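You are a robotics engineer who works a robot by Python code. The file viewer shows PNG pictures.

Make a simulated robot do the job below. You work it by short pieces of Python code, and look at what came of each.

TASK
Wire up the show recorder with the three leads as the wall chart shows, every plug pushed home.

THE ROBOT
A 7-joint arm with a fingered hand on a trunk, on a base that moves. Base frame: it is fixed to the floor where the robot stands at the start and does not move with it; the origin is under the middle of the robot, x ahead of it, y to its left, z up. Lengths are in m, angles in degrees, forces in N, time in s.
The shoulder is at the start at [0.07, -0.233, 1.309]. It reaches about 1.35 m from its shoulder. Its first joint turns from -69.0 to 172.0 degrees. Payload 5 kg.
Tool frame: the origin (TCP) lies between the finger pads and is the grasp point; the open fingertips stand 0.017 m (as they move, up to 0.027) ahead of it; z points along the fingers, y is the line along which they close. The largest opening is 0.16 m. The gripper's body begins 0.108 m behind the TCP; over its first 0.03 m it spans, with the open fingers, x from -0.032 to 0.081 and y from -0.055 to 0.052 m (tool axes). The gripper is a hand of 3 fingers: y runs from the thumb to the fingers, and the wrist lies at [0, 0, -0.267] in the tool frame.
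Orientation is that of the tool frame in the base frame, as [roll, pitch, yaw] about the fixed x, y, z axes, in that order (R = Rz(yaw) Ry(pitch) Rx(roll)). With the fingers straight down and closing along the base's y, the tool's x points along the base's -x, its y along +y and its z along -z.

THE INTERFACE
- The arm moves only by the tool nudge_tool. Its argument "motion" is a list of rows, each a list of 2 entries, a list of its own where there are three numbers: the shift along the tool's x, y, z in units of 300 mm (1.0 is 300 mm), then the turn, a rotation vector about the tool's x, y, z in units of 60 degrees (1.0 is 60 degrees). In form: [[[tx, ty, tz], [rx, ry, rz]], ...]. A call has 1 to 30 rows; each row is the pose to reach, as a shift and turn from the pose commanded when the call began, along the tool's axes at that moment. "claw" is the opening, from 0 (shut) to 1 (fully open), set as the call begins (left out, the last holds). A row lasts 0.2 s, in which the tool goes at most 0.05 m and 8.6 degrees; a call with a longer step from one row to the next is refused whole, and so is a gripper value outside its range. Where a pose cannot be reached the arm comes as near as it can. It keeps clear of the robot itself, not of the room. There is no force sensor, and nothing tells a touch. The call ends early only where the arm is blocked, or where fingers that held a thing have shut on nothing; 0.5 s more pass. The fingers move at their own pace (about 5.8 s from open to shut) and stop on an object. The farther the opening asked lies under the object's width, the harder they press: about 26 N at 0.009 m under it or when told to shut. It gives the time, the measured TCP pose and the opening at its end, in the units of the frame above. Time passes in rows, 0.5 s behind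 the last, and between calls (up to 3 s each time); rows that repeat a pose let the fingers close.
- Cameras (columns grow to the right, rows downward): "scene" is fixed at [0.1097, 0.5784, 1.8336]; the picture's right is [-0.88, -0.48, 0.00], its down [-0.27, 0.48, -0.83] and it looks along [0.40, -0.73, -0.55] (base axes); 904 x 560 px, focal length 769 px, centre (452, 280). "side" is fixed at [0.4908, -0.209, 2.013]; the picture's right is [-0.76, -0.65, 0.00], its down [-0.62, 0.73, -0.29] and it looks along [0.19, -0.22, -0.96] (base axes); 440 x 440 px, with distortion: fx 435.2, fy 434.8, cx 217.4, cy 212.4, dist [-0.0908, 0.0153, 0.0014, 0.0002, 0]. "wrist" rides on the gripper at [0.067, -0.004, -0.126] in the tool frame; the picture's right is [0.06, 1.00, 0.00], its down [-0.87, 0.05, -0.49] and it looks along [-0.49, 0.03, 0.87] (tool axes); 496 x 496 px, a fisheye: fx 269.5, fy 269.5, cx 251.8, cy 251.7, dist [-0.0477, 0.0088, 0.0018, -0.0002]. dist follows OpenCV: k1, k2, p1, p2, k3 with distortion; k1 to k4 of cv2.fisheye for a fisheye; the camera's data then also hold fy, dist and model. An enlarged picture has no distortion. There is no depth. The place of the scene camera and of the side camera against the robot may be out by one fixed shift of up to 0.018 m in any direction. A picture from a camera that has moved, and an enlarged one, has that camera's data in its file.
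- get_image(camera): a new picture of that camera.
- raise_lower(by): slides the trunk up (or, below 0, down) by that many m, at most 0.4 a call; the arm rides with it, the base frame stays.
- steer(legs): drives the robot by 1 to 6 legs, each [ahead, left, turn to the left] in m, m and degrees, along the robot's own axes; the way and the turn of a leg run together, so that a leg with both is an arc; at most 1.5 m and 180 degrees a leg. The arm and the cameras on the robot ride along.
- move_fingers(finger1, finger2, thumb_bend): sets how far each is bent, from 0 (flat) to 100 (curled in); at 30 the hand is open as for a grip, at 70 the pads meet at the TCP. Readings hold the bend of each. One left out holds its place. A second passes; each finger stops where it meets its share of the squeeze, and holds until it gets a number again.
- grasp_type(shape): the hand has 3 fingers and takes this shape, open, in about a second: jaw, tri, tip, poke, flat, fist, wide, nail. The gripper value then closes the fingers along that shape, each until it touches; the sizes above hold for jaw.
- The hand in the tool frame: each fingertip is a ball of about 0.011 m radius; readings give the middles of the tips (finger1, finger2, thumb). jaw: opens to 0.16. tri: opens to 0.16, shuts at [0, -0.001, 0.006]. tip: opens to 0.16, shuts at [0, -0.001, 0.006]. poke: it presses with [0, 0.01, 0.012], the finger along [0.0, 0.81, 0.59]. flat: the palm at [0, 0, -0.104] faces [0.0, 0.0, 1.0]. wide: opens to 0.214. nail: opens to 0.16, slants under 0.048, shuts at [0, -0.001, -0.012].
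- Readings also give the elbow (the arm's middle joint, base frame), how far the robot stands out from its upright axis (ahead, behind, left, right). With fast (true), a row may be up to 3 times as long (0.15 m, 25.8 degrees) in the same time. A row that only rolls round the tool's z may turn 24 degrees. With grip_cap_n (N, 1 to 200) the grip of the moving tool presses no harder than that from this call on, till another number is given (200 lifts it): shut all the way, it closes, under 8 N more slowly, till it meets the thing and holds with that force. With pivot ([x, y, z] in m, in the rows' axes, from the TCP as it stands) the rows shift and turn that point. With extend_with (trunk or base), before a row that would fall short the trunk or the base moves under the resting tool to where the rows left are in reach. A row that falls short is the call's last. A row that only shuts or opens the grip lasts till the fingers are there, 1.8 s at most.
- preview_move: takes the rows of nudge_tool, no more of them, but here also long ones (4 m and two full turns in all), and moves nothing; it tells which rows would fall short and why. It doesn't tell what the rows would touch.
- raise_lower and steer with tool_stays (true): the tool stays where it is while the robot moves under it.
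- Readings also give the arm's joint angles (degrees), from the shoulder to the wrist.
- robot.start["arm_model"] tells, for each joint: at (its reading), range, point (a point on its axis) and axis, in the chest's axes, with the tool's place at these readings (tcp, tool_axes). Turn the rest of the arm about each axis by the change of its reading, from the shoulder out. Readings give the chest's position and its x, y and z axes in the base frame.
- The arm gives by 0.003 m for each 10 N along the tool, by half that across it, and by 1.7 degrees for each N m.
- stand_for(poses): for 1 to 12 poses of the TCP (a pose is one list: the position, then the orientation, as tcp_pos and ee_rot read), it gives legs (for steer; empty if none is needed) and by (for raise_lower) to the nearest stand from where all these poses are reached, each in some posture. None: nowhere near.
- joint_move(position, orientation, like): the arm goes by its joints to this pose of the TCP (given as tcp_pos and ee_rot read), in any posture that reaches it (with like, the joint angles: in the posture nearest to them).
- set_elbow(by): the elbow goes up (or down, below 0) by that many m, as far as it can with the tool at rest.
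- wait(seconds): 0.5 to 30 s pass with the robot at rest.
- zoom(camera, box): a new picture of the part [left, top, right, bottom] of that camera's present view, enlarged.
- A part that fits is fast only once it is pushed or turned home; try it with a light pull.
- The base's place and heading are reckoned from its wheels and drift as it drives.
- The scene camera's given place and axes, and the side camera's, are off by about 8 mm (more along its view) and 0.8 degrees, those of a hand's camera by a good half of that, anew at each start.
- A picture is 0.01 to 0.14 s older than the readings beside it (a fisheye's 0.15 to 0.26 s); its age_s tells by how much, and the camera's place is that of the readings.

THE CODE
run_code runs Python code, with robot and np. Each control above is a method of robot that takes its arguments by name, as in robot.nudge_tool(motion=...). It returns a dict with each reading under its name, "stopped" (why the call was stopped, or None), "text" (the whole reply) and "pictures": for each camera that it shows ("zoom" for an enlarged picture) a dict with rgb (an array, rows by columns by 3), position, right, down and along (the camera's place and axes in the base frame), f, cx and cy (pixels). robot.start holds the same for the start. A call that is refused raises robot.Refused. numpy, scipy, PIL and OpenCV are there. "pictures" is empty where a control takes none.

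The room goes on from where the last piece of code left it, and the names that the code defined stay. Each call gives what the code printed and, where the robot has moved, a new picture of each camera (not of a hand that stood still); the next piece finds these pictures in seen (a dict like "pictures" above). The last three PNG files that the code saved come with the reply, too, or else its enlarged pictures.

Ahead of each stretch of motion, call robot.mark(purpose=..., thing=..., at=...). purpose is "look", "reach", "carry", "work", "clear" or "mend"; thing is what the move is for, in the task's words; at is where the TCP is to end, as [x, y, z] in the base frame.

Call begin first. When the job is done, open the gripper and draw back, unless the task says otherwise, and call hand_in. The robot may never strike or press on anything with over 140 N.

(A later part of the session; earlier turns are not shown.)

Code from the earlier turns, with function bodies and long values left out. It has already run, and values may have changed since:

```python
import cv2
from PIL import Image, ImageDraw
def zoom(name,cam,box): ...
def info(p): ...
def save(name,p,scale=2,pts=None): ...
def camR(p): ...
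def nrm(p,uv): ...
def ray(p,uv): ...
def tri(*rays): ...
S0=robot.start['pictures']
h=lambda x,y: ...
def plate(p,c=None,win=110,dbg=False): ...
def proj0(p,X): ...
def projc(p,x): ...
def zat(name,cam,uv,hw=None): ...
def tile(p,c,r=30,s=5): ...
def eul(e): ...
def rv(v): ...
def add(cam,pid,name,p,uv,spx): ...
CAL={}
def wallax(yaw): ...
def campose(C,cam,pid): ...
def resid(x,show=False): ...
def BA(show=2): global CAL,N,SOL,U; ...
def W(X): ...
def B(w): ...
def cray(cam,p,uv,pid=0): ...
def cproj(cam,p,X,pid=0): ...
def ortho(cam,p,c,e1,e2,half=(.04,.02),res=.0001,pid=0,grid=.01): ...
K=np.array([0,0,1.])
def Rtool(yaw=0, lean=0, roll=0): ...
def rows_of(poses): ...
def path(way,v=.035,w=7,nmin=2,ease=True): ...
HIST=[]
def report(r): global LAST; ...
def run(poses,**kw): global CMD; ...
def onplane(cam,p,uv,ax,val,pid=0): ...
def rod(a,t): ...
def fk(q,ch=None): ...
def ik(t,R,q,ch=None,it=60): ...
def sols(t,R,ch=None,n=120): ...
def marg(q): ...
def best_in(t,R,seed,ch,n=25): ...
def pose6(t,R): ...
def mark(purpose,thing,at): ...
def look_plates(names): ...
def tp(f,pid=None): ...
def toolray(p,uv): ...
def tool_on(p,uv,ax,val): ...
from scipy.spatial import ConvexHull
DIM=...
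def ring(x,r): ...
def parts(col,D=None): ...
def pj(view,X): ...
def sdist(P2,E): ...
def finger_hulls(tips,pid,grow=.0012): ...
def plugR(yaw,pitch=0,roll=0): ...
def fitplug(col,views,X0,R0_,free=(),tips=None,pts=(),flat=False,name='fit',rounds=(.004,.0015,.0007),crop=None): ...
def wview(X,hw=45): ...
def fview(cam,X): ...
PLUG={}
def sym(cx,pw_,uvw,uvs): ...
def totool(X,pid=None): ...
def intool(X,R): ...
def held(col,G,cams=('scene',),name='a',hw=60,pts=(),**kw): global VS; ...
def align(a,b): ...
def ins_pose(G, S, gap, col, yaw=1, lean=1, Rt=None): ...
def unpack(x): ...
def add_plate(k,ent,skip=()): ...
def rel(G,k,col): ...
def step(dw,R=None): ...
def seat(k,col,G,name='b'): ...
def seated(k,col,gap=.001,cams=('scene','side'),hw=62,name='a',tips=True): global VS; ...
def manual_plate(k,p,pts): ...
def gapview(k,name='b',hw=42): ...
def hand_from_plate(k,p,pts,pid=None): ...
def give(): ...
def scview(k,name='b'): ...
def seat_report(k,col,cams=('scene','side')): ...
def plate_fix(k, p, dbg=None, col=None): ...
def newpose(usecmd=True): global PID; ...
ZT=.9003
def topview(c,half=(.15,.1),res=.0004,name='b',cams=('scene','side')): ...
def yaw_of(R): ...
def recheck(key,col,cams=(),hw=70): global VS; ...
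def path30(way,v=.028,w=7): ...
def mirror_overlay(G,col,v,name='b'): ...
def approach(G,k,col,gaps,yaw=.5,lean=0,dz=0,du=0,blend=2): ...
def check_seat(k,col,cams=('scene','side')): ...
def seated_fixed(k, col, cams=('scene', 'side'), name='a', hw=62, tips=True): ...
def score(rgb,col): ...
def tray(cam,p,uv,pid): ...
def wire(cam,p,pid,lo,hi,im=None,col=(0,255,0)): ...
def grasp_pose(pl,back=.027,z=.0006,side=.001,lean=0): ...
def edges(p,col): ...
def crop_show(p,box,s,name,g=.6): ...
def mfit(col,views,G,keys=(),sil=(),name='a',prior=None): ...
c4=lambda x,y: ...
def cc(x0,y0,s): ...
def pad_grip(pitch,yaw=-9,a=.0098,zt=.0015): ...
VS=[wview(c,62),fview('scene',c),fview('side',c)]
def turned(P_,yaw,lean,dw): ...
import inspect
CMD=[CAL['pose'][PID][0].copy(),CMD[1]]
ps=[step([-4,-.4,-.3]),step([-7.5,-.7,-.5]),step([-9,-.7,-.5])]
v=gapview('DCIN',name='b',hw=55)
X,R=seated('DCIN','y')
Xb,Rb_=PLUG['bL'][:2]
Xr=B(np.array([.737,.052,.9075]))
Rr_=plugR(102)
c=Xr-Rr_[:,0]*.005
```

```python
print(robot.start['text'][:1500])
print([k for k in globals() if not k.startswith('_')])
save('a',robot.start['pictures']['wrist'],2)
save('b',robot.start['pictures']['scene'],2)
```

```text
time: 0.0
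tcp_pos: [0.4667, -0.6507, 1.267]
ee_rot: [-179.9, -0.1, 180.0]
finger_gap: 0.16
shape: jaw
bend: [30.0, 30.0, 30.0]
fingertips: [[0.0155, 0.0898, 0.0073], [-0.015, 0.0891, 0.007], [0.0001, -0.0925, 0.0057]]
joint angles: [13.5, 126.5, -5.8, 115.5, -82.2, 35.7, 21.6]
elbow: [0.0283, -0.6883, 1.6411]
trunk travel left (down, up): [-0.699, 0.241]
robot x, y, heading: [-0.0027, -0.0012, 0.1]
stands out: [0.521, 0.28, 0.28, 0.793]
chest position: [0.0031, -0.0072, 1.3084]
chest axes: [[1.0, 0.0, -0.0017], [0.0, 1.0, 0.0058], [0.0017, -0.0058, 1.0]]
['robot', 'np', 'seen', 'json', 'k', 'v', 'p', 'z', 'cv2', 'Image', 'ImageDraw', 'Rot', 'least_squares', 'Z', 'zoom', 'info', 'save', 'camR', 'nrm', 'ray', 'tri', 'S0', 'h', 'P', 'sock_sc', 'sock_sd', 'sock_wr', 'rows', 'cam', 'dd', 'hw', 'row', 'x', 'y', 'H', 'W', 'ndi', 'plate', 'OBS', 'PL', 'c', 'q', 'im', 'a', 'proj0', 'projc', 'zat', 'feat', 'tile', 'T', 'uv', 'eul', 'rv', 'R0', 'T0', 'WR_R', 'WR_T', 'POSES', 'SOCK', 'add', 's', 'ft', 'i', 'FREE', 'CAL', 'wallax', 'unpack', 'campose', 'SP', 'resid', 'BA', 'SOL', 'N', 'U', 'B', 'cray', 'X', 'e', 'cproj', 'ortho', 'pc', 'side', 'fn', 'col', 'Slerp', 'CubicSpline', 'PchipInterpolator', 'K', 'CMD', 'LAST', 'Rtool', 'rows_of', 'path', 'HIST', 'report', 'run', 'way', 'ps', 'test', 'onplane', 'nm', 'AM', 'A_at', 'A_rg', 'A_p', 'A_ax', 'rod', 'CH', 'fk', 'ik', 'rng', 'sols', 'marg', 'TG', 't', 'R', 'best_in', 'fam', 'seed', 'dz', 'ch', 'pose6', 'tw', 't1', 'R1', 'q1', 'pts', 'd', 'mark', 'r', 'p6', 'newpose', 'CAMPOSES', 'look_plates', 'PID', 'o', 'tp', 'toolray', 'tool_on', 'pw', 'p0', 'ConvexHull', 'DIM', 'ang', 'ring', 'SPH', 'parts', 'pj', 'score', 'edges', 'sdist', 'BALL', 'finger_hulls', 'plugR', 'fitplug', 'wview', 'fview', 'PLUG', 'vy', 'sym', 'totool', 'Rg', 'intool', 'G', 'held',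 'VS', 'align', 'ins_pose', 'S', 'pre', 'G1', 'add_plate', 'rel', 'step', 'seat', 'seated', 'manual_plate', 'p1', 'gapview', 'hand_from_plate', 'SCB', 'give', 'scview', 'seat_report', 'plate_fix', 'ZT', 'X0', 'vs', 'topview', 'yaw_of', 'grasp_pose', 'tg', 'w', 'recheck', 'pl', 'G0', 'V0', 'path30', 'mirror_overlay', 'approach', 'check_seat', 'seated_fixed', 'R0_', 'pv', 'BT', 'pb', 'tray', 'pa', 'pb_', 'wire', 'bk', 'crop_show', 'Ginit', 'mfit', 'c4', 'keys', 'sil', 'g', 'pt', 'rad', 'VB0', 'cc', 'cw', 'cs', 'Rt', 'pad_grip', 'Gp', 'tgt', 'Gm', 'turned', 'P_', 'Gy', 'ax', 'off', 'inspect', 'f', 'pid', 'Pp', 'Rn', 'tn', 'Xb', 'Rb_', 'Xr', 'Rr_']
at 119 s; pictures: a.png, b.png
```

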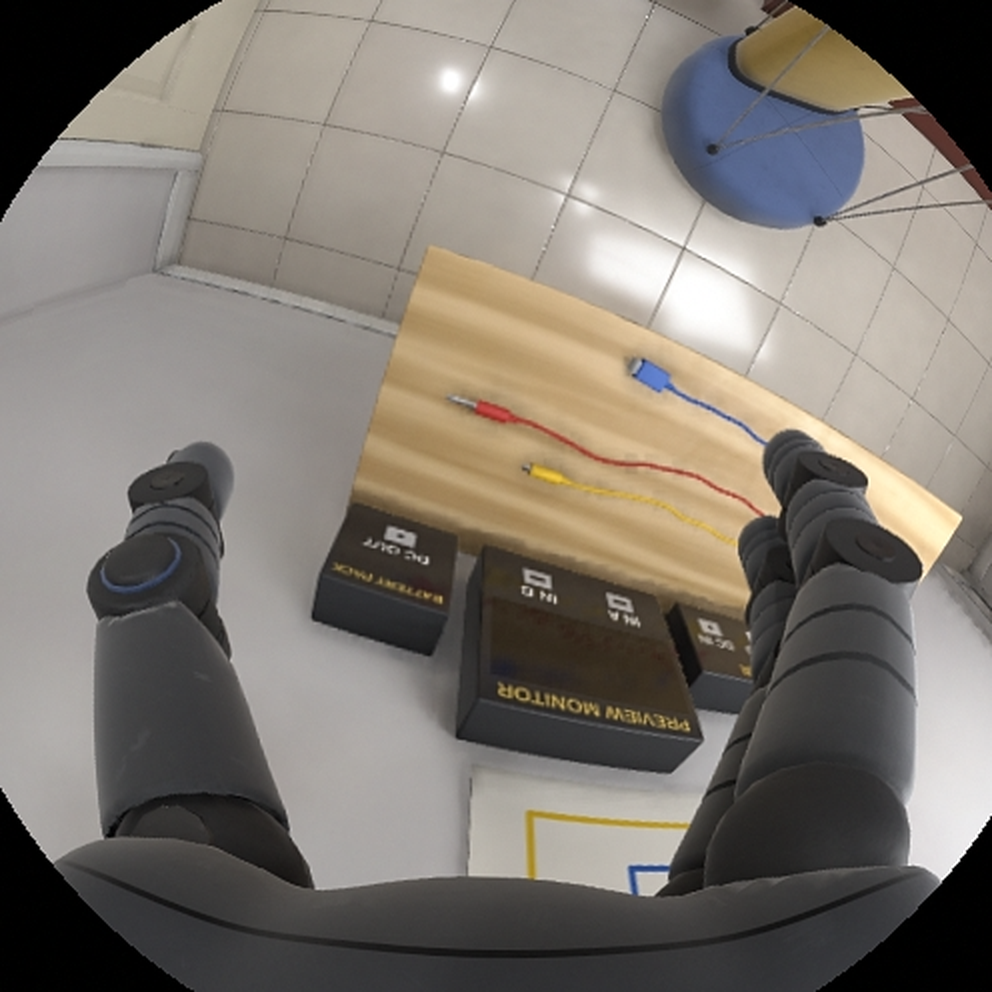

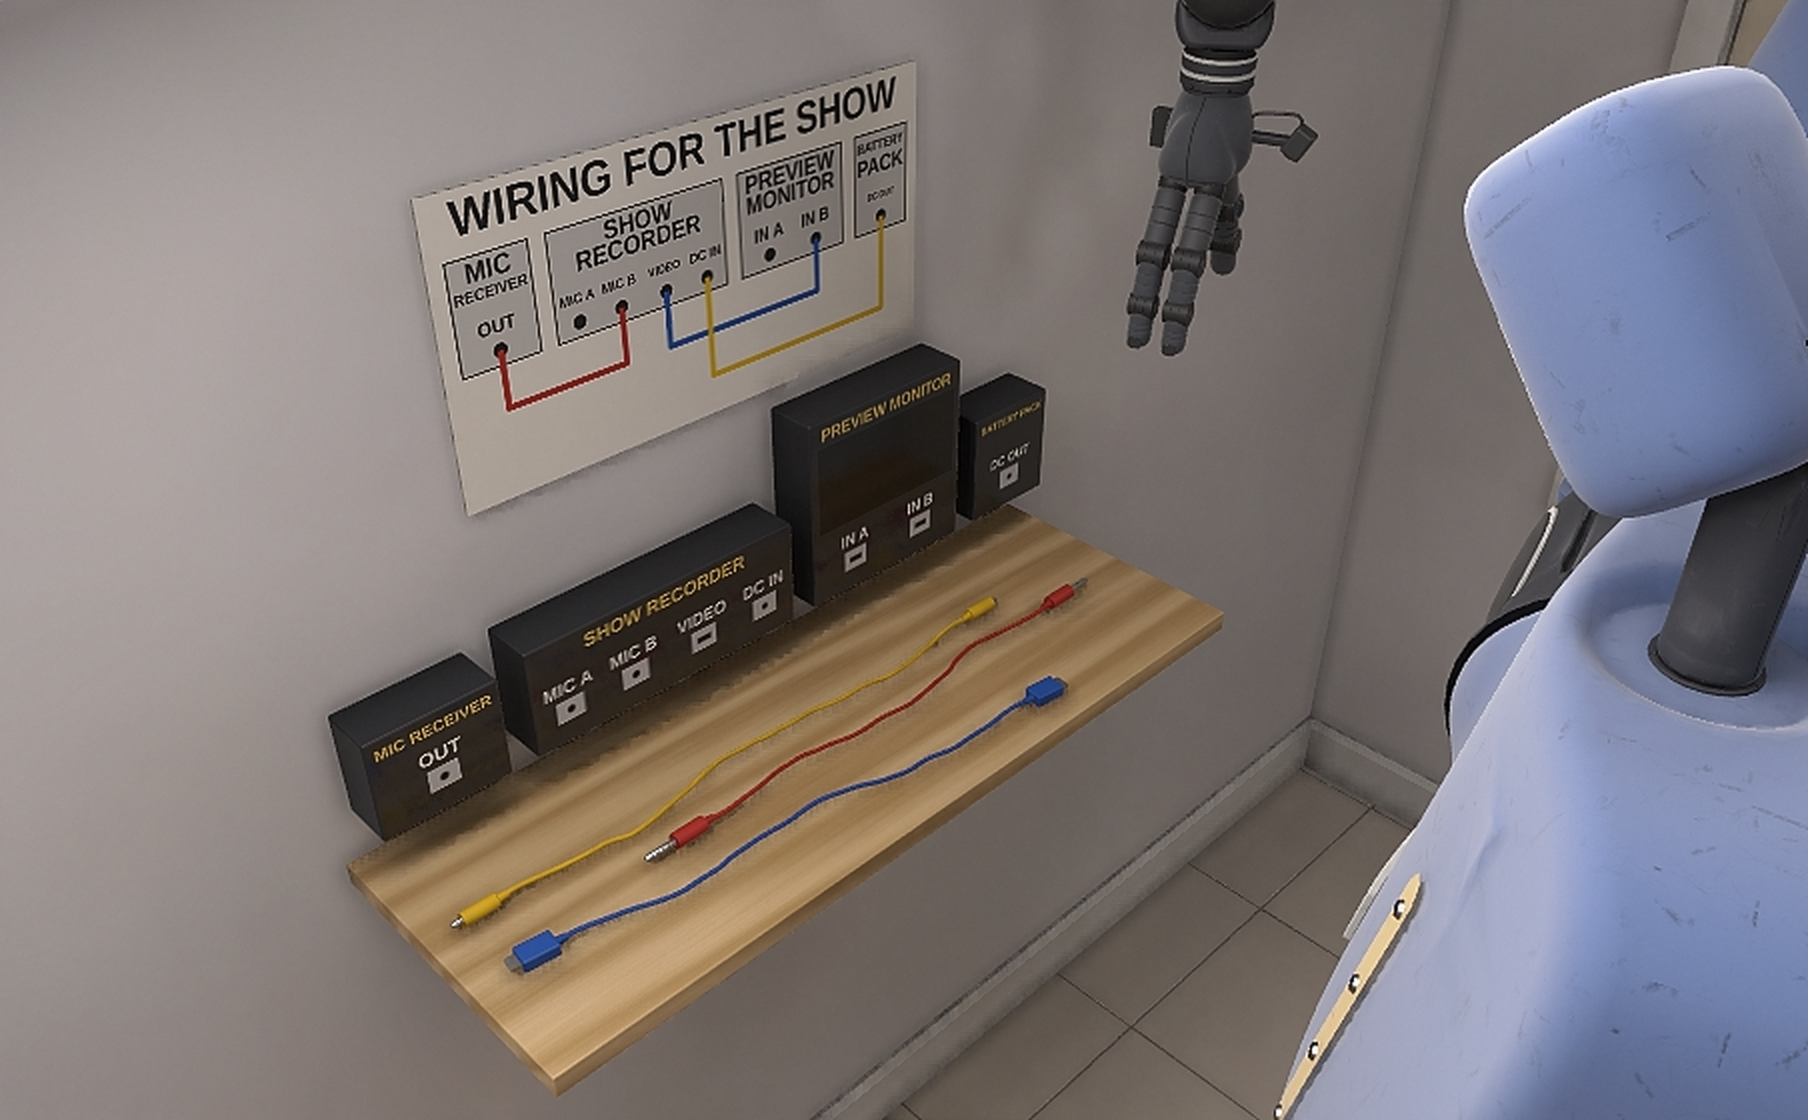

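```python
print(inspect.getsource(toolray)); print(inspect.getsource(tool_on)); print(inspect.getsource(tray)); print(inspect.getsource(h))
pw=S0['wrist']
def onx(x2,y2,x):
    o,d=cray(CAL,'wrist',pw,h(x2,y2),PID) if cray.__code__.co_varnames[0]=='CAL' else cray('wrist',pw,h(x2,y2),PID)
    t,R=CAL['pose'][PID]; o=R.T@(o-t); d=R.T@d
    return o+d*(x-o[0])/d[0]
for nm,q,x in [('nail thumb DIP',(301,489),.012),('nail thumb PIP',(148,565),.015),('nail f1 DIP',(697,456),.026),('nail f1 PIP',(848,535),.027),('jaw thumb DIP',(170,480),.012),('jaw thumb PIP',(140,565),.015),('jaw f1 DIP',(828,470),.026),('jaw f1 PIP',(875,547),.027),('nail edge',(440,484),.004),('nail edge',(443,492),0)]:
    print(nm,onx(*q,x))
seenb=set()
for r in HIST:
    r=r if isinstance(r,dict) else r[-1] if isinstance(r[-1],dict) else r[0]
    key=(r['finger_gap'],r['shape'])
    if key not in seenb: seenb.add(key); print(r['time'],key,r['bend'],r['fingertips'])
```

```text
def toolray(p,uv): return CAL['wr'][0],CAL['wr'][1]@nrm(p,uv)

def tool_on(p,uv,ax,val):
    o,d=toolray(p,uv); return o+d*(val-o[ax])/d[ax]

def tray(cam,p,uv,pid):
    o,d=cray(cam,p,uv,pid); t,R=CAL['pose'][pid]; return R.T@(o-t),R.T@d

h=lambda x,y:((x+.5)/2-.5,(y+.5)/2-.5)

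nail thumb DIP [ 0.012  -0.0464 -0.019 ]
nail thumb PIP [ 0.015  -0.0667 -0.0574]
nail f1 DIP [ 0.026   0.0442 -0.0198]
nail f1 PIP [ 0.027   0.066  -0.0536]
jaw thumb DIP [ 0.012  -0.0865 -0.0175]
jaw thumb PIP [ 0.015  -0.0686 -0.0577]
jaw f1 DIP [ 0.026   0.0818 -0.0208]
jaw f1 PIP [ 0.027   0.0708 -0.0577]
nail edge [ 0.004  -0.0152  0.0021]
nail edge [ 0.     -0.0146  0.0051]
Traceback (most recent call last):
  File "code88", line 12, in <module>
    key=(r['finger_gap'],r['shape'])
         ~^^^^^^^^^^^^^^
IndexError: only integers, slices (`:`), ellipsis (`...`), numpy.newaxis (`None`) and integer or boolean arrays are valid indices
at 119 s; pictures: none, as the robot has not moved
```

```python
def blue_grasp(pl,z,yaw=10,f=(-.0243,-.0032)):
    X,R=pl[:2]; Rg=Rtool(yaw_of(R)+yaw); t=X-Rg[:,0]*f[0]-Rg[:,1]*f[1]; t[2]=ZT+z
    return t,Rg
hov=blue_grasp(PLUG['bL'],.045); print(W(hov[0]))
w0=W(CMD[0])
way=[(B(w0+[-.003,0,.030]),CMD[1]),(B(np.array([.785,-.115,1.03])),Rtool(25,3)),(B(np.array([.705,.025,1.01])),Rtool(82)),hov]
print(robot.preview_move(motion=rows_of(path30(way)))['text'])
ps=[step([1.2,-.3,-.3]),step([1.2,-.3,-.3]),step([.5,-.3,4])]
mark('clear','yellow lead plug in DC IN',way[0][0])
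run(ps,claw=.15)
mark('reach','blue lead, free plug',blue_grasp(PLUG['bL'],.017)[0])
run(path30(way))
r=robot.move_fingers(finger1=65,finger2=63.5,thumb_bend=63); report(r); print(r['text'][:400])
newpose()
_=seated_fixed('DCIN','y',hw=0,tips=False,name='c')
pl=recheck('bL','b',cams=('scene',))
```

```text
[0.6885 0.0528 0.9453]
every row is in reach
fingertips at the last pose, as now bent (base frame): [[0.657, -0.168, 0.958], [0.663, -0.139, 0.957], [0.687, -0.16, 0.96]]
t 120.4 stopped None | tcp(n,u,z) [ 0.8224 -0.1563  0.9733] err mm [-0.8 -0.5 -1.5] rot err [ 0.18 -0.   -0.16]
  gap 0.0239 bend [69.0, 69.0, 54.0] tips [[0.0151, 0.0227, -0.0123], [-0.0157, 0.0228, -0.0119], [0.0002, -0.0243, -0.0135]] q [92.1, 53.7, -114.7, 103.0, -64.8, -8.8, 59.8]
t 124.7 stopped None | tcp(n,u,z) [0.6876 0.0516 0.945 ] err mm [-0.9 -1.3 -0.3] rot err [-0.3   0.1   0.11]
  gap 0.025 bend [69.0, 69.0, 55.0] tips [[0.0151, 0.0227, -0.0123], [-0.0157, 0.0228, -0.0119], [0.0, -0.0235, -0.0127]] q [92.2, 33.2, -119.0, 108.9, -63.2, -7.0, -3.0]
t 126.0 stopped None | tcp(n,u,z) [0.6875 0.0512 0.9451] err mm [-1.  -1.6 -0.2] rot err [-0.3  -0.    0.11]
  gap 0.0154 bend [72.0, 70.0, 64.0] tips [[0.015, 0.0103, -0.003], [-0.0156, 0.0157, -0.0018], [0.0012, -0.0162, -0.0048]] q [92.2, 33.3, -119.0, 109.0, -63.2, -7.0, -3.0]
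time: 126.0
tcp_pos: [0.6712, -0.1574, 0.9451]
ee_rot: [179.7, 0.0, -103.3]
finger_gap: 0.0154
shape: fingers
bend: [72.0, 70.0, 64.0]
fingertips: [[0.015, 0.0103, -0.003], [-0.0156, 0.0157, -0.0018], [0.0012, -0.0162, -0.0048]]
joint angles: [92.2, 33.3, -119.0, 109.0, -63.2, -7.0, -3.0]
elbow: [0.5591, -0.5122, 1.5071]
trunk travel left (down, up): [-0.898, 0.042]
robot x, y, heading: [-0.0027, 
   DCIN scene gap mm -0.1 contrast 87
   DCIN side gap mm -2.0 contrast 0
expected plug front in tool [-0.0247 -0.0036  0.0391] axis [-0.985  -0.1727 -0.0005] yaw to fingers -9.9, pitch down -0.0
a front [0.6893 0.0773 0.9067] yaw 84.8 pitch-up 0.0 roll 0.0 {} n [212, 287] rms [0.38, 0.13]
plug front in tool [-0.0247 -0.003   0.0386] axis [-0.9865 -0.1635 -0.0004] yaw to fingers -9.4, pitch down -0.0
at 126 s; pictures: scene, wrist, side, c.png, a.png
```

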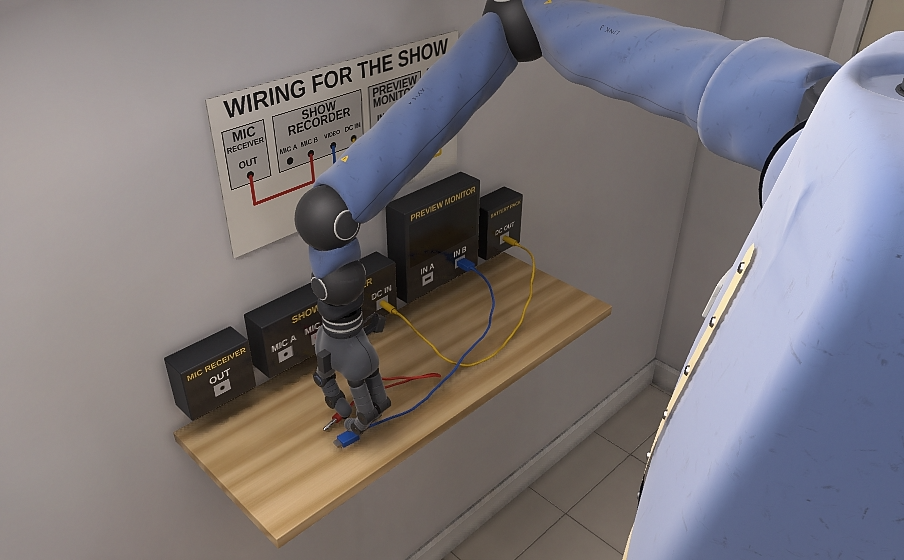

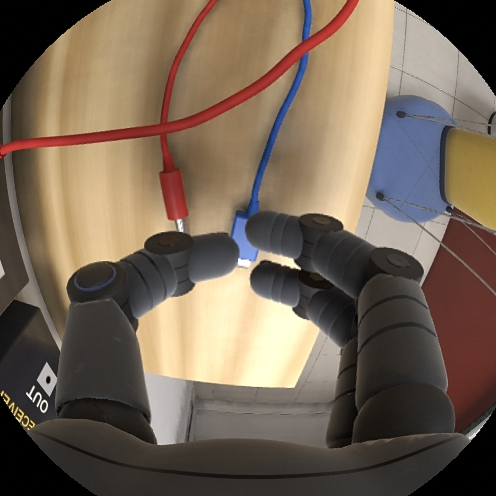

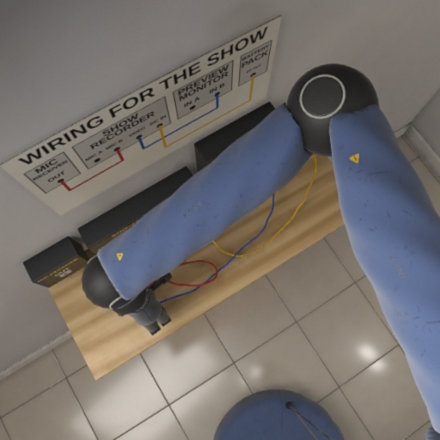

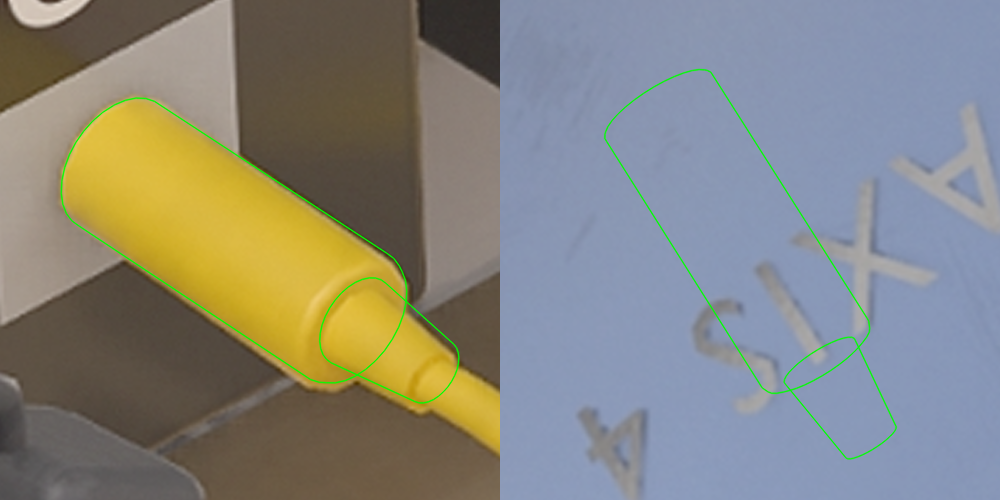

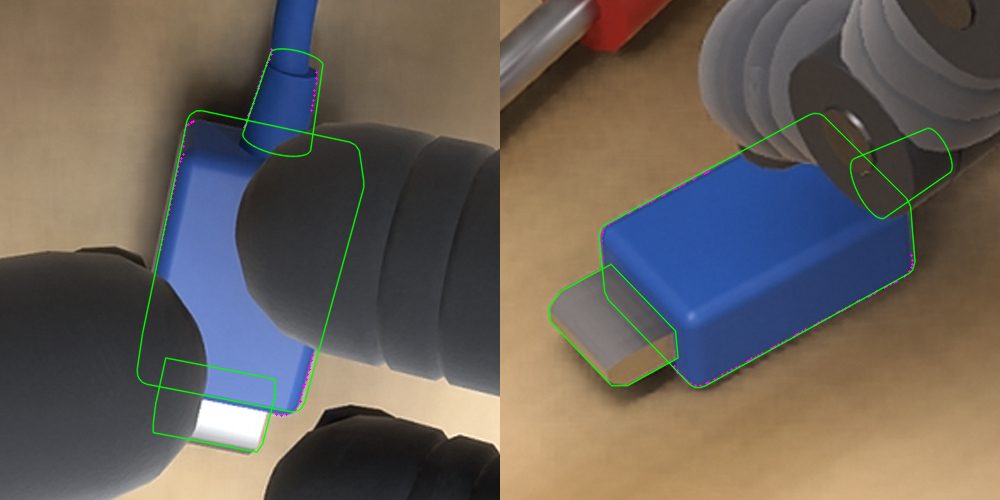

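```python
r=robot.get_image(camera='wrist'); print(r['text'][:600]); save('a',r['pictures']['wrist'],2)
```

```text
taken
at 126 s; pictures: a.png
```

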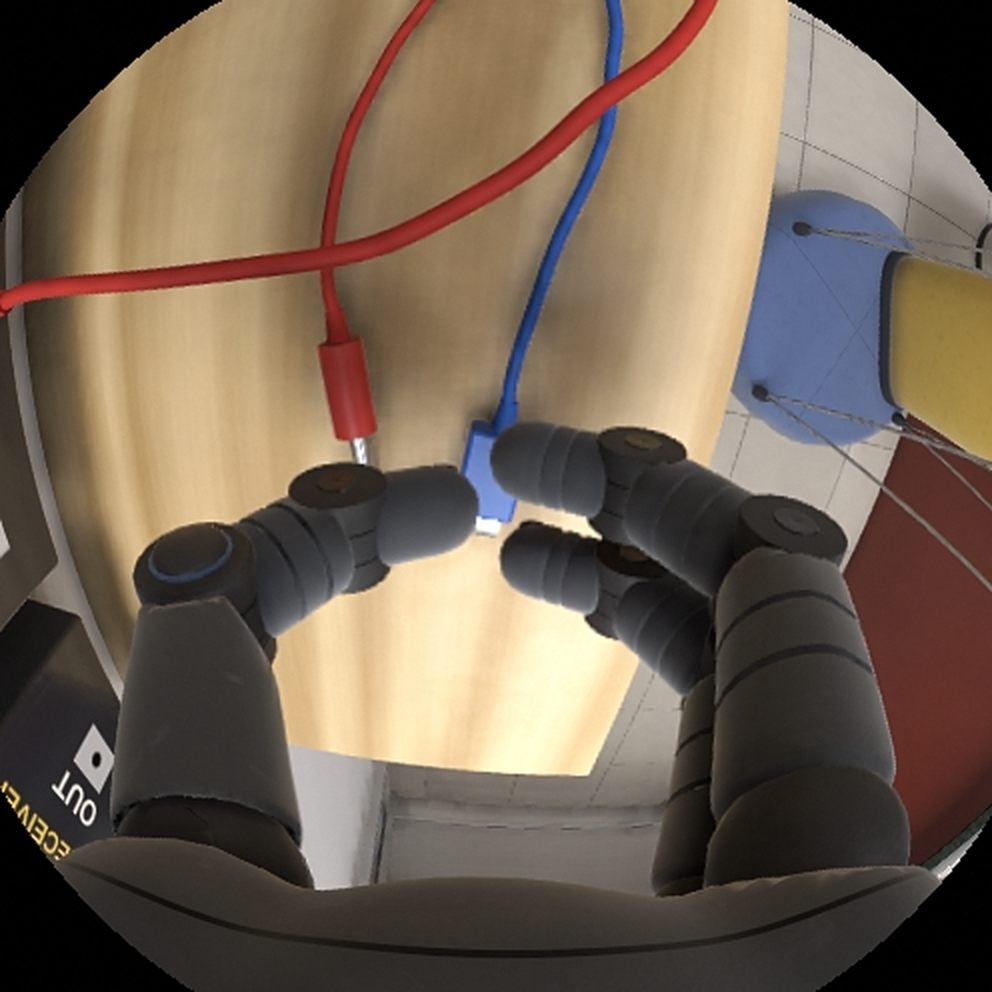

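```python
run(path([blue_grasp(PLUG['bL'],.036)],nmin=3)); newpose()
pl=recheck('bL','b',cams=('scene',))
```

```text
t 127.1 stopped None | tcp(n,u,z) [0.6879 0.0519 0.9374] err mm [-0.5 -1.   1.1] rot err [-0.3  -0.    0.11]
  gap 0.0336 bend [65.0, 63.0, 63.0] tips [[0.0141, 0.0203, 0.0073], [-0.0151, 0.0243, 0.0057], [0.0, -0.0263, 0.0046]] q [91.5, 33.1, -119.2, 108.4, -62.8, -7.5, -3.4]
expected plug front in tool [-0.0245 -0.0034  0.0304] axis [-0.985  -0.1727 -0.0005] yaw to fingers -9.9, pitch down -0.0
a front [0.6896 0.0778 0.9064] yaw 84.5 pitch-up 0.0 roll 0.0 {} n [482, 276] rms [0.26, 0.3]
plug front in tool [-0.0251 -0.0032  0.0302] axis [-0.9857 -0.1686 -0.0005] yaw to fingers -9.7, pitch down -0.0
at 127 s; pictures: scene, wrist, side, a.png
```

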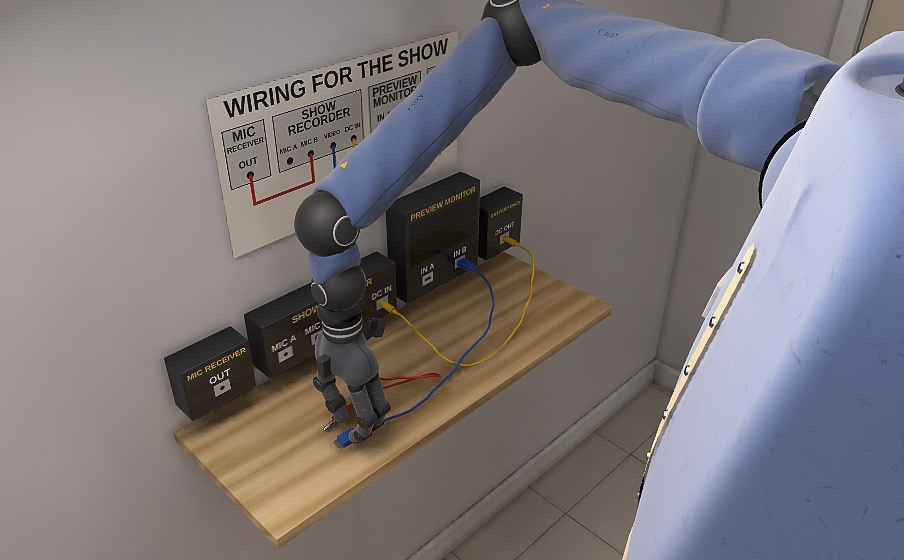

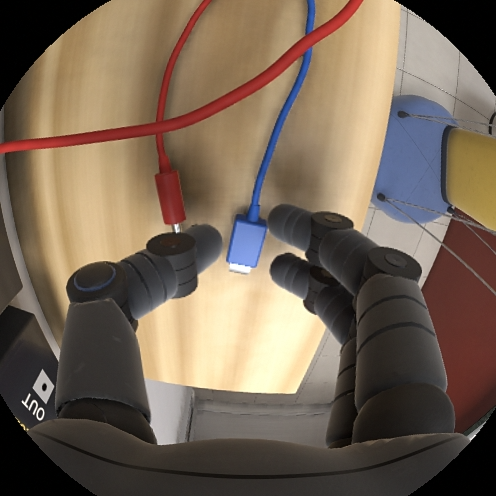

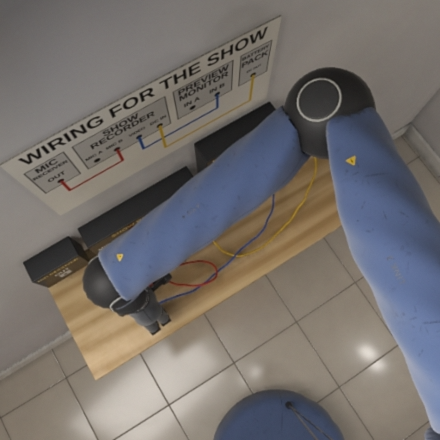

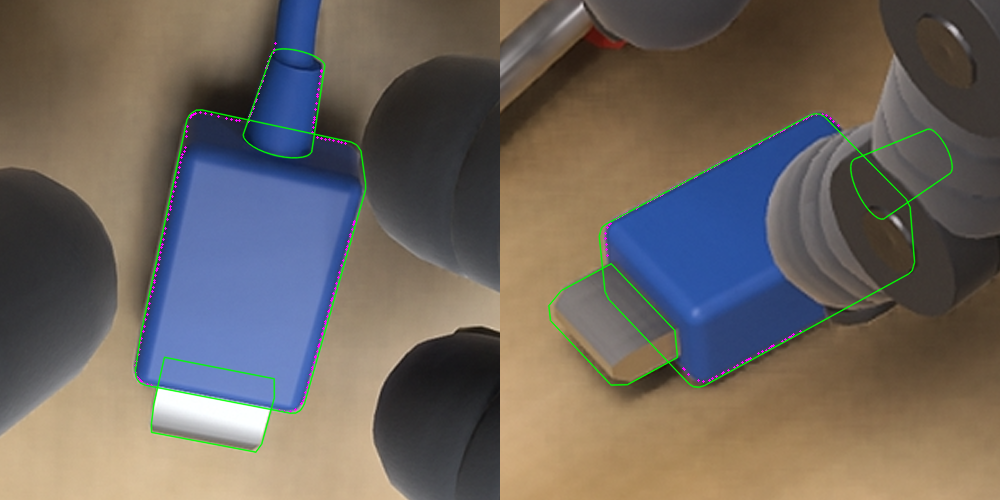

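```python
tg=blue_grasp(pl,.0168,yaw=9.8,f=(-.0243,-.0034))
print(W(tg[0]))
run(path([(tg[0]+K*.008,tg[1]),tg],v=.006,nmin=3),grip_cap_n=10); newpose(); give()
pl2=recheck('bL','b',cams=('scene',))
p=zoom('b','scene',[305,390,400,455]); Image.fromarray((255*(p['rgb']/255.)**.7).astype(np.uint8)).save('b.png')
```

```text
[0.688  0.0534 0.9171]
t 128.1 stopped None | tcp(n,u,z) [0.6877 0.0527 0.9185] err mm [-0.3 -0.6  1.4] rot err [-0.3   0.1   0.15]
  gap 0.0338 bend [65.0, 63.0, 63.0] tips [[0.0141, 0.0203, 0.0073], [-0.0151, 0.0243, 0.0057], [0.0, -0.0263, 0.0046]] q [90.5, 32.4, -120.3, 107.3, -61.3, -8.2, -3.8]
cmd - fk (mm) [ 5.3 -1.7 -8.2] chest [ 0.008  -0.0026  1.5063]
expected plug front in tool [-0.0239 -0.0037  0.0113] axis [-0.9849 -0.1731 -0.0013] yaw to fingers -10.0, pitch down -0.1
a front [0.691  0.0782 0.9047] yaw 84.6 pitch-up -0.0 roll 0.0 {} n [530, 195] rms [0.25, 0.25]
plug front in tool [-0.0247 -0.005   0.0127] axis [-0.9859 -0.1674 -0.0013] yaw to fingers -9.6, pitch down -0.1
at 128 s; pictures: scene, wrist, side, a.png, b.png
```

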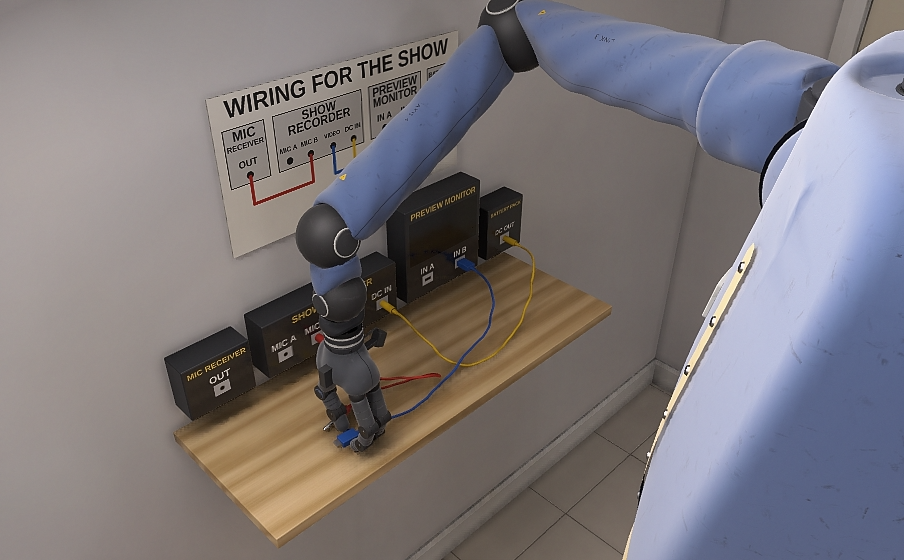

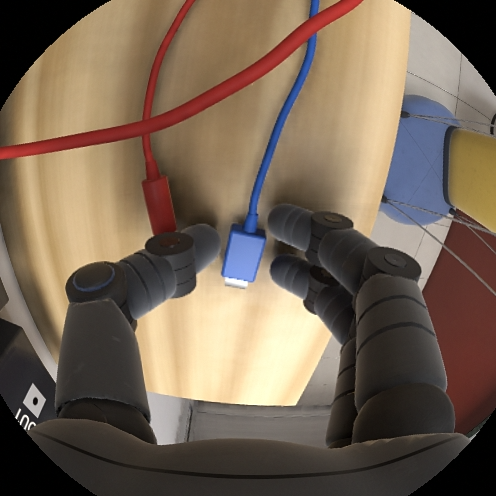

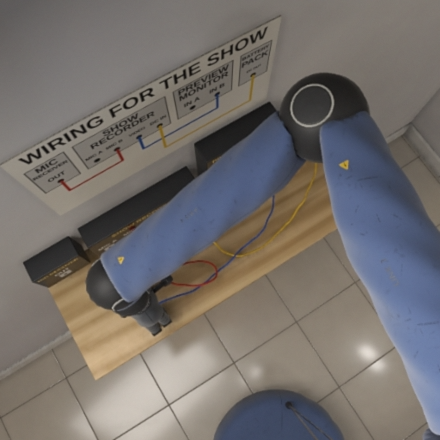

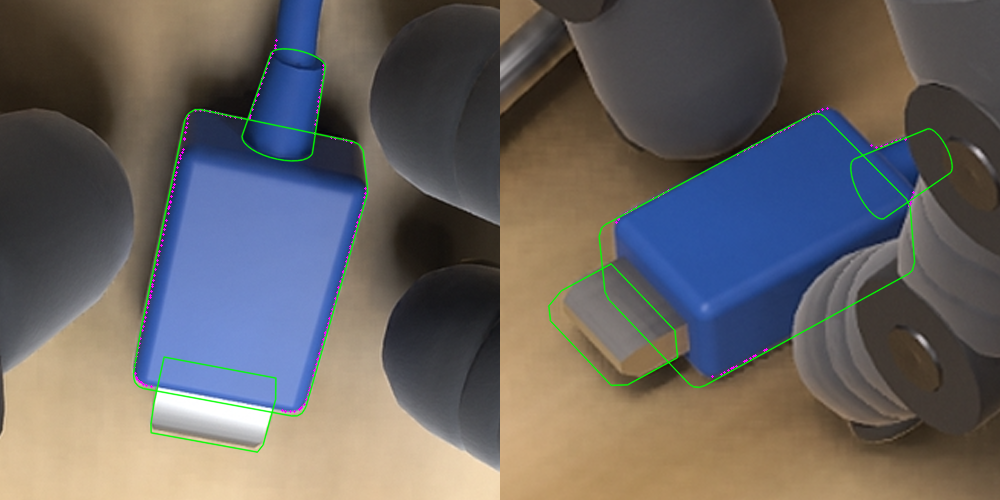

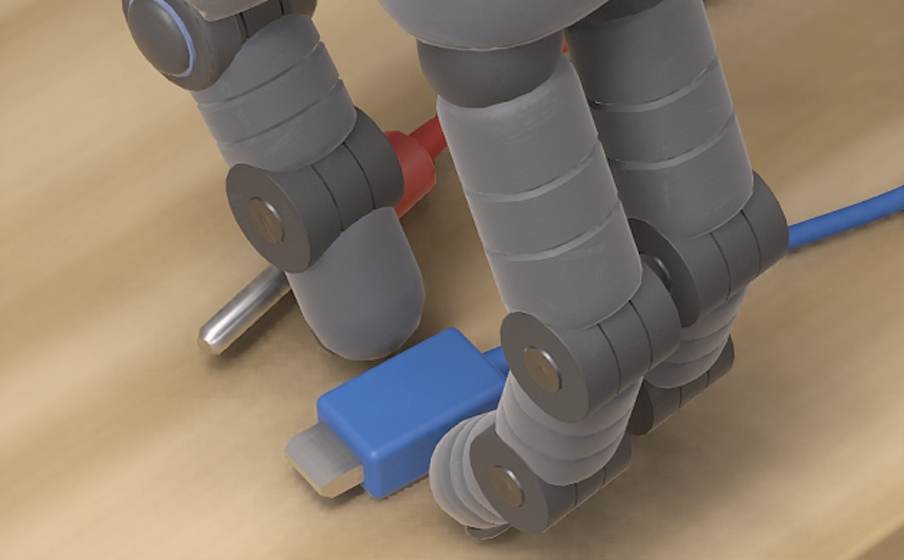

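```python
pl2=recheck('bL','b',cams=())
v=VS[0]; Image.fromarray(cv2.resize((255*(v[1]['rgb']/255.)**.7).astype(np.uint8),None,fx=2,fy=2,interpolation=cv2.INTER_CUBIC)).save('b.png')
Xr,Rr_=PLUG['rL'][:2]
p=fview('scene',Xr)[1]; im=(255*(p['rgb']/255.)**.7).astype(np.uint8).copy()
for q in parts('r'):
    q2=pj(('scene',p,PID),Xr+q@Rr_.T); q2=q2[ConvexHull(q2).vertices]; cv2.polylines(im,[np.round(q2*16).astype(np.int32)],True,(0,255,0),1,cv2.LINE_AA,4)
Image.fromarray(im).resize((1808,1120),Image.BICUBIC).save('c.png')
```

```text
expected plug front in tool [-0.0239 -0.0037  0.0113] axis [-0.9849 -0.1731 -0.0013] yaw to fingers -10.0, pitch down -0.1
a front [0.6908 0.0795 0.9021] yaw 84.6 pitch-up 0.0 roll 0.0 {} n [539] rms [0.1]
plug front in tool [-0.026  -0.0049  0.0153] axis [-0.9859 -0.1674 -0.0013] yaw to fingers -9.6, pitch down -0.1
at 128 s; pictures: a.png, b.png, c.png
```

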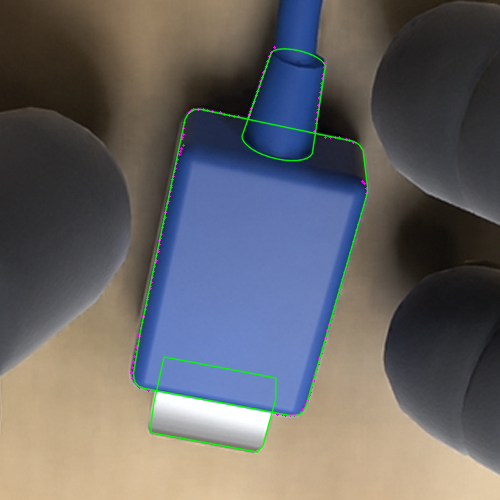

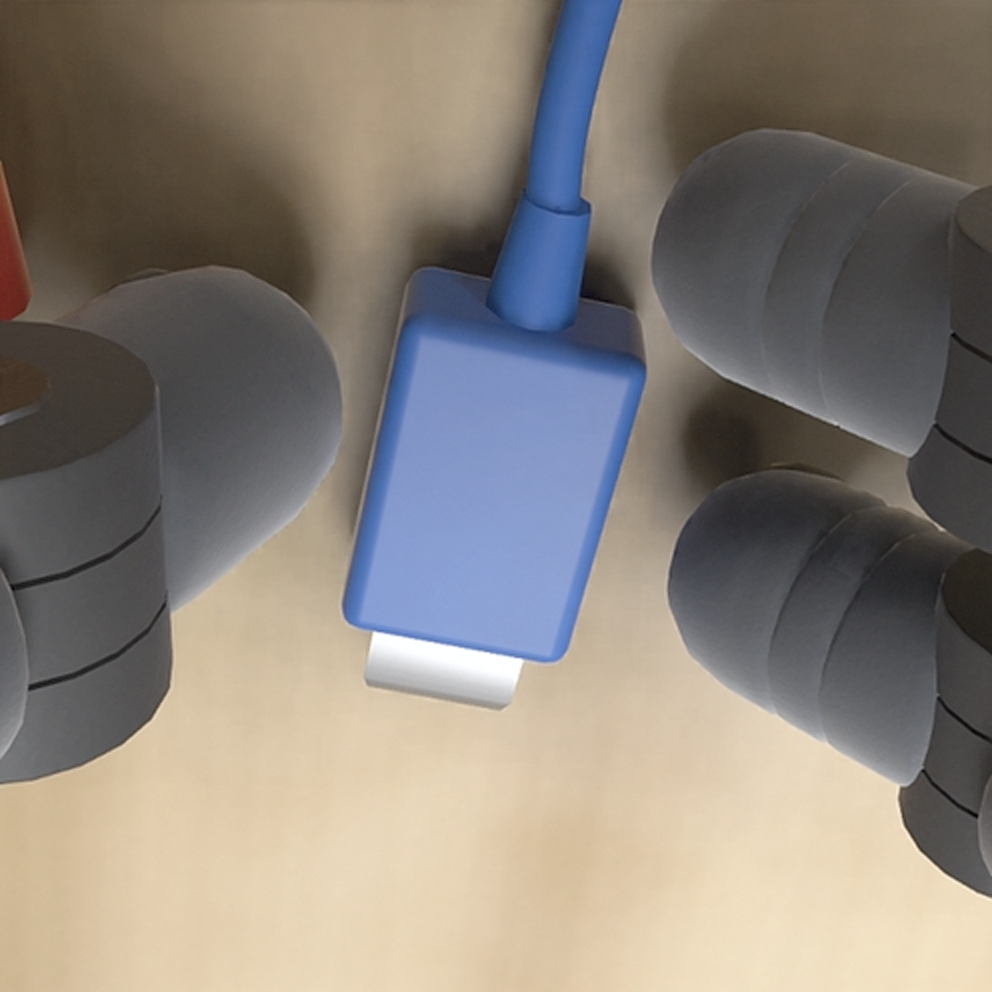

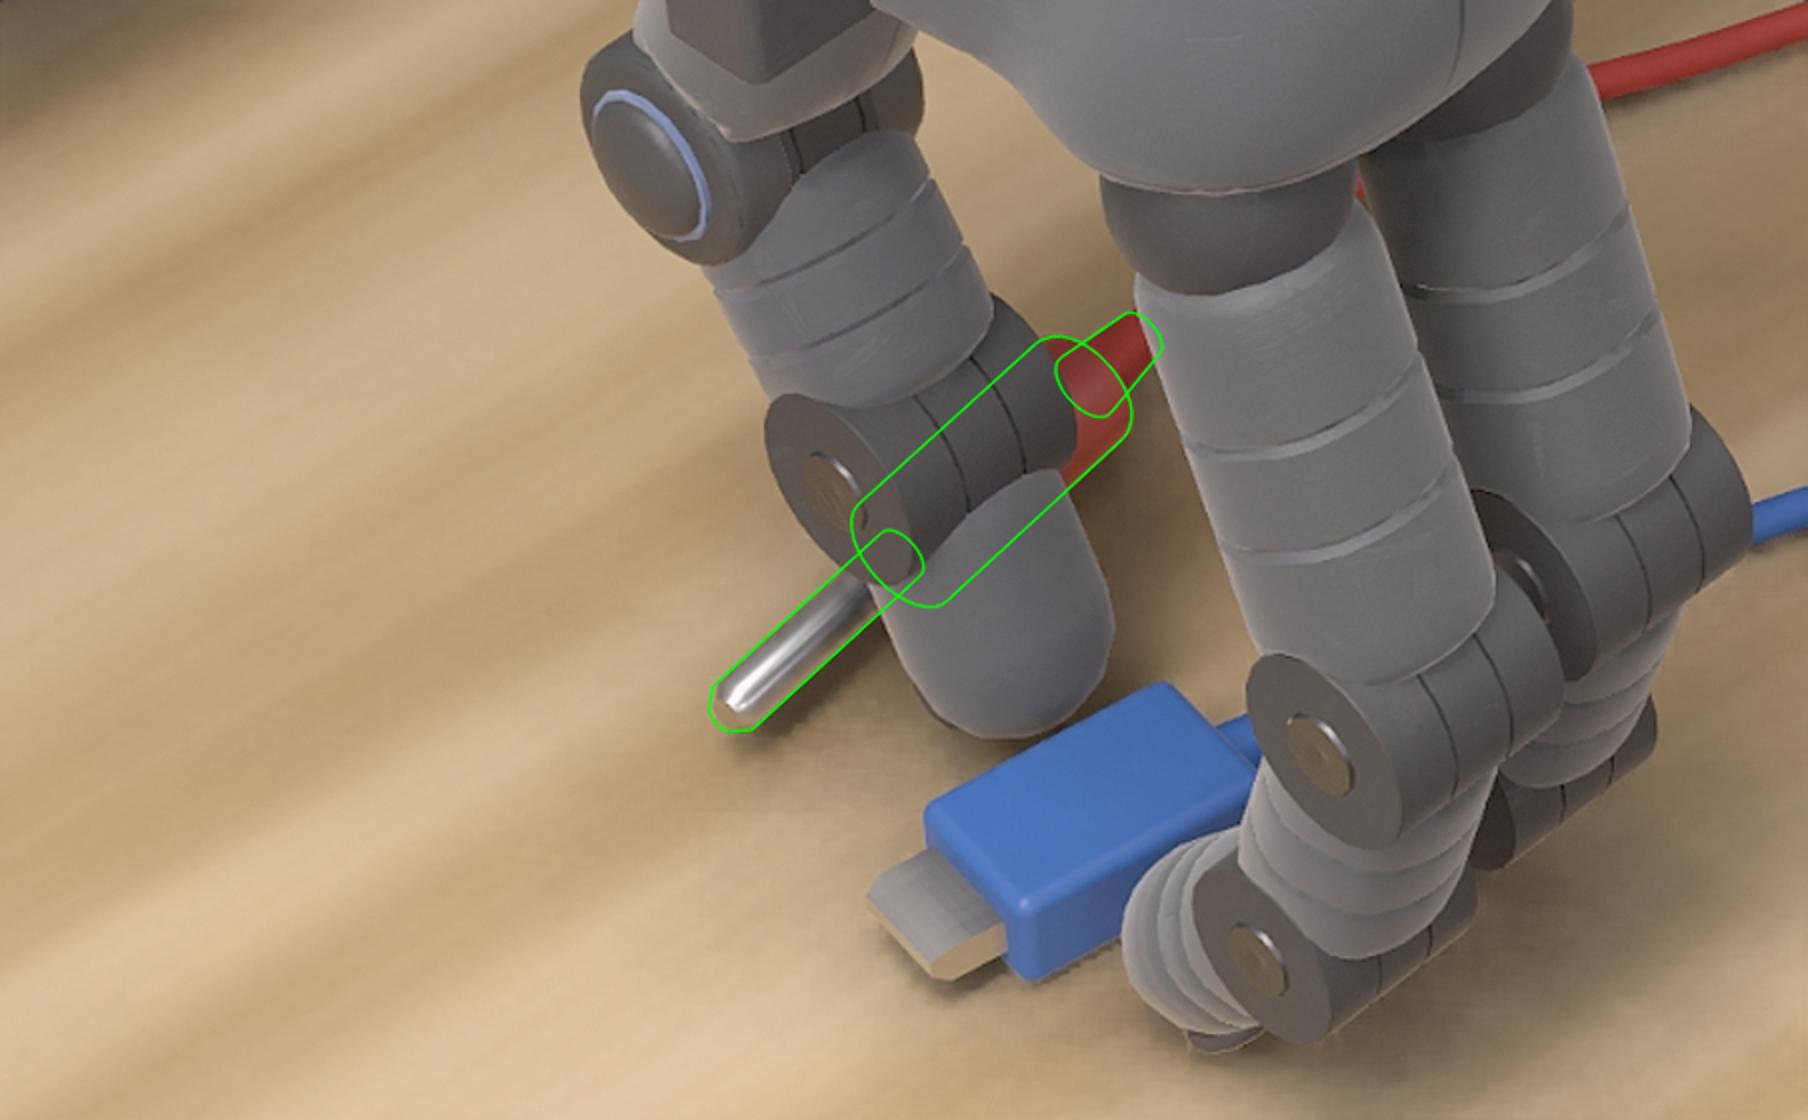

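```python
tg=blue_grasp(pl,.0183,yaw=7,f=(-.0238,-.0025))
print(W(tg[0]),(W(tg[0]-CMD[0])*1000).round(1))
run([tg])
r=robot.move_fingers(finger1=70,finger2=68,thumb_bend=67); report(r)
newpose(); give()
G=held('b',intool(*pl[:2]),cams=('scene',),hw=70)
def big(v,name='b',g=.7): Image.fromarray(cv2.resize((255*(v[1]['rgb']/255.)**g).astype(np.uint8),None,fx=2,fy=2,interpolation=cv2.INTER_CUBIC)).save(name+'.png')
big(VS[0],'b'); big(VS[1],'c')
```

```text
[0.6877 0.054  0.9186] [-0.3  0.6  1.5]
t 128.9 stopped None | tcp(n,u,z) [0.6856 0.0541 0.9182] err mm [-2.1  0.1 -0.4] rot err [ 0.   -0.1   0.25]
  gap 0.0338 bend [65.0, 63.0, 64.0] tips [[0.0152, 0.021, 0.0061], [-0.0151, 0.0243, 0.0057], [0.0005, -0.0268, 0.0059]] q [90.3, 32.6, -119.8, 107.6, -61.4, -8.7, -1.2]
t 130.2 stopped None | tcp(n,u,z) [0.6879 0.0545 0.9203] err mm [0.3 0.5 1.7] rot err [-0.1  -0.1   0.25]
  gap 0.0204 bend [68.0, 66.0, 67.0] tips [[0.0149, 0.0144, 0.0079], [-0.0146, 0.0177, 0.0069], [0.0002, -0.0178, 0.0056]] q [90.3, 32.6, -119.8, 107.4, -61.5, -8.4, -1.3]
cmd - fk (mm) [ 4.8 -2.3 -8.1] chest [ 0.0079 -0.0025  1.5062]
plug front in tool [-0.0237 -0.0024  0.0127] axis [-0.9928 -0.1197  0.0007] yaw to fingers -6.9, pitch down 0.0
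a front [0.6897 0.078  0.907 ] yaw 83.3 pitch-up -0.7 roll 0.6 {} n [225, 112] rms [0.22, 0.29]
plug front in tool [-0.0238 -0.0026  0.012 ] axis [-0.9899 -0.1414  0.0135] yaw to fingers -8.1, pitch down 0.8
at 130 s; pictures: scene, wrist, side, a.png, b.png, c.png
```

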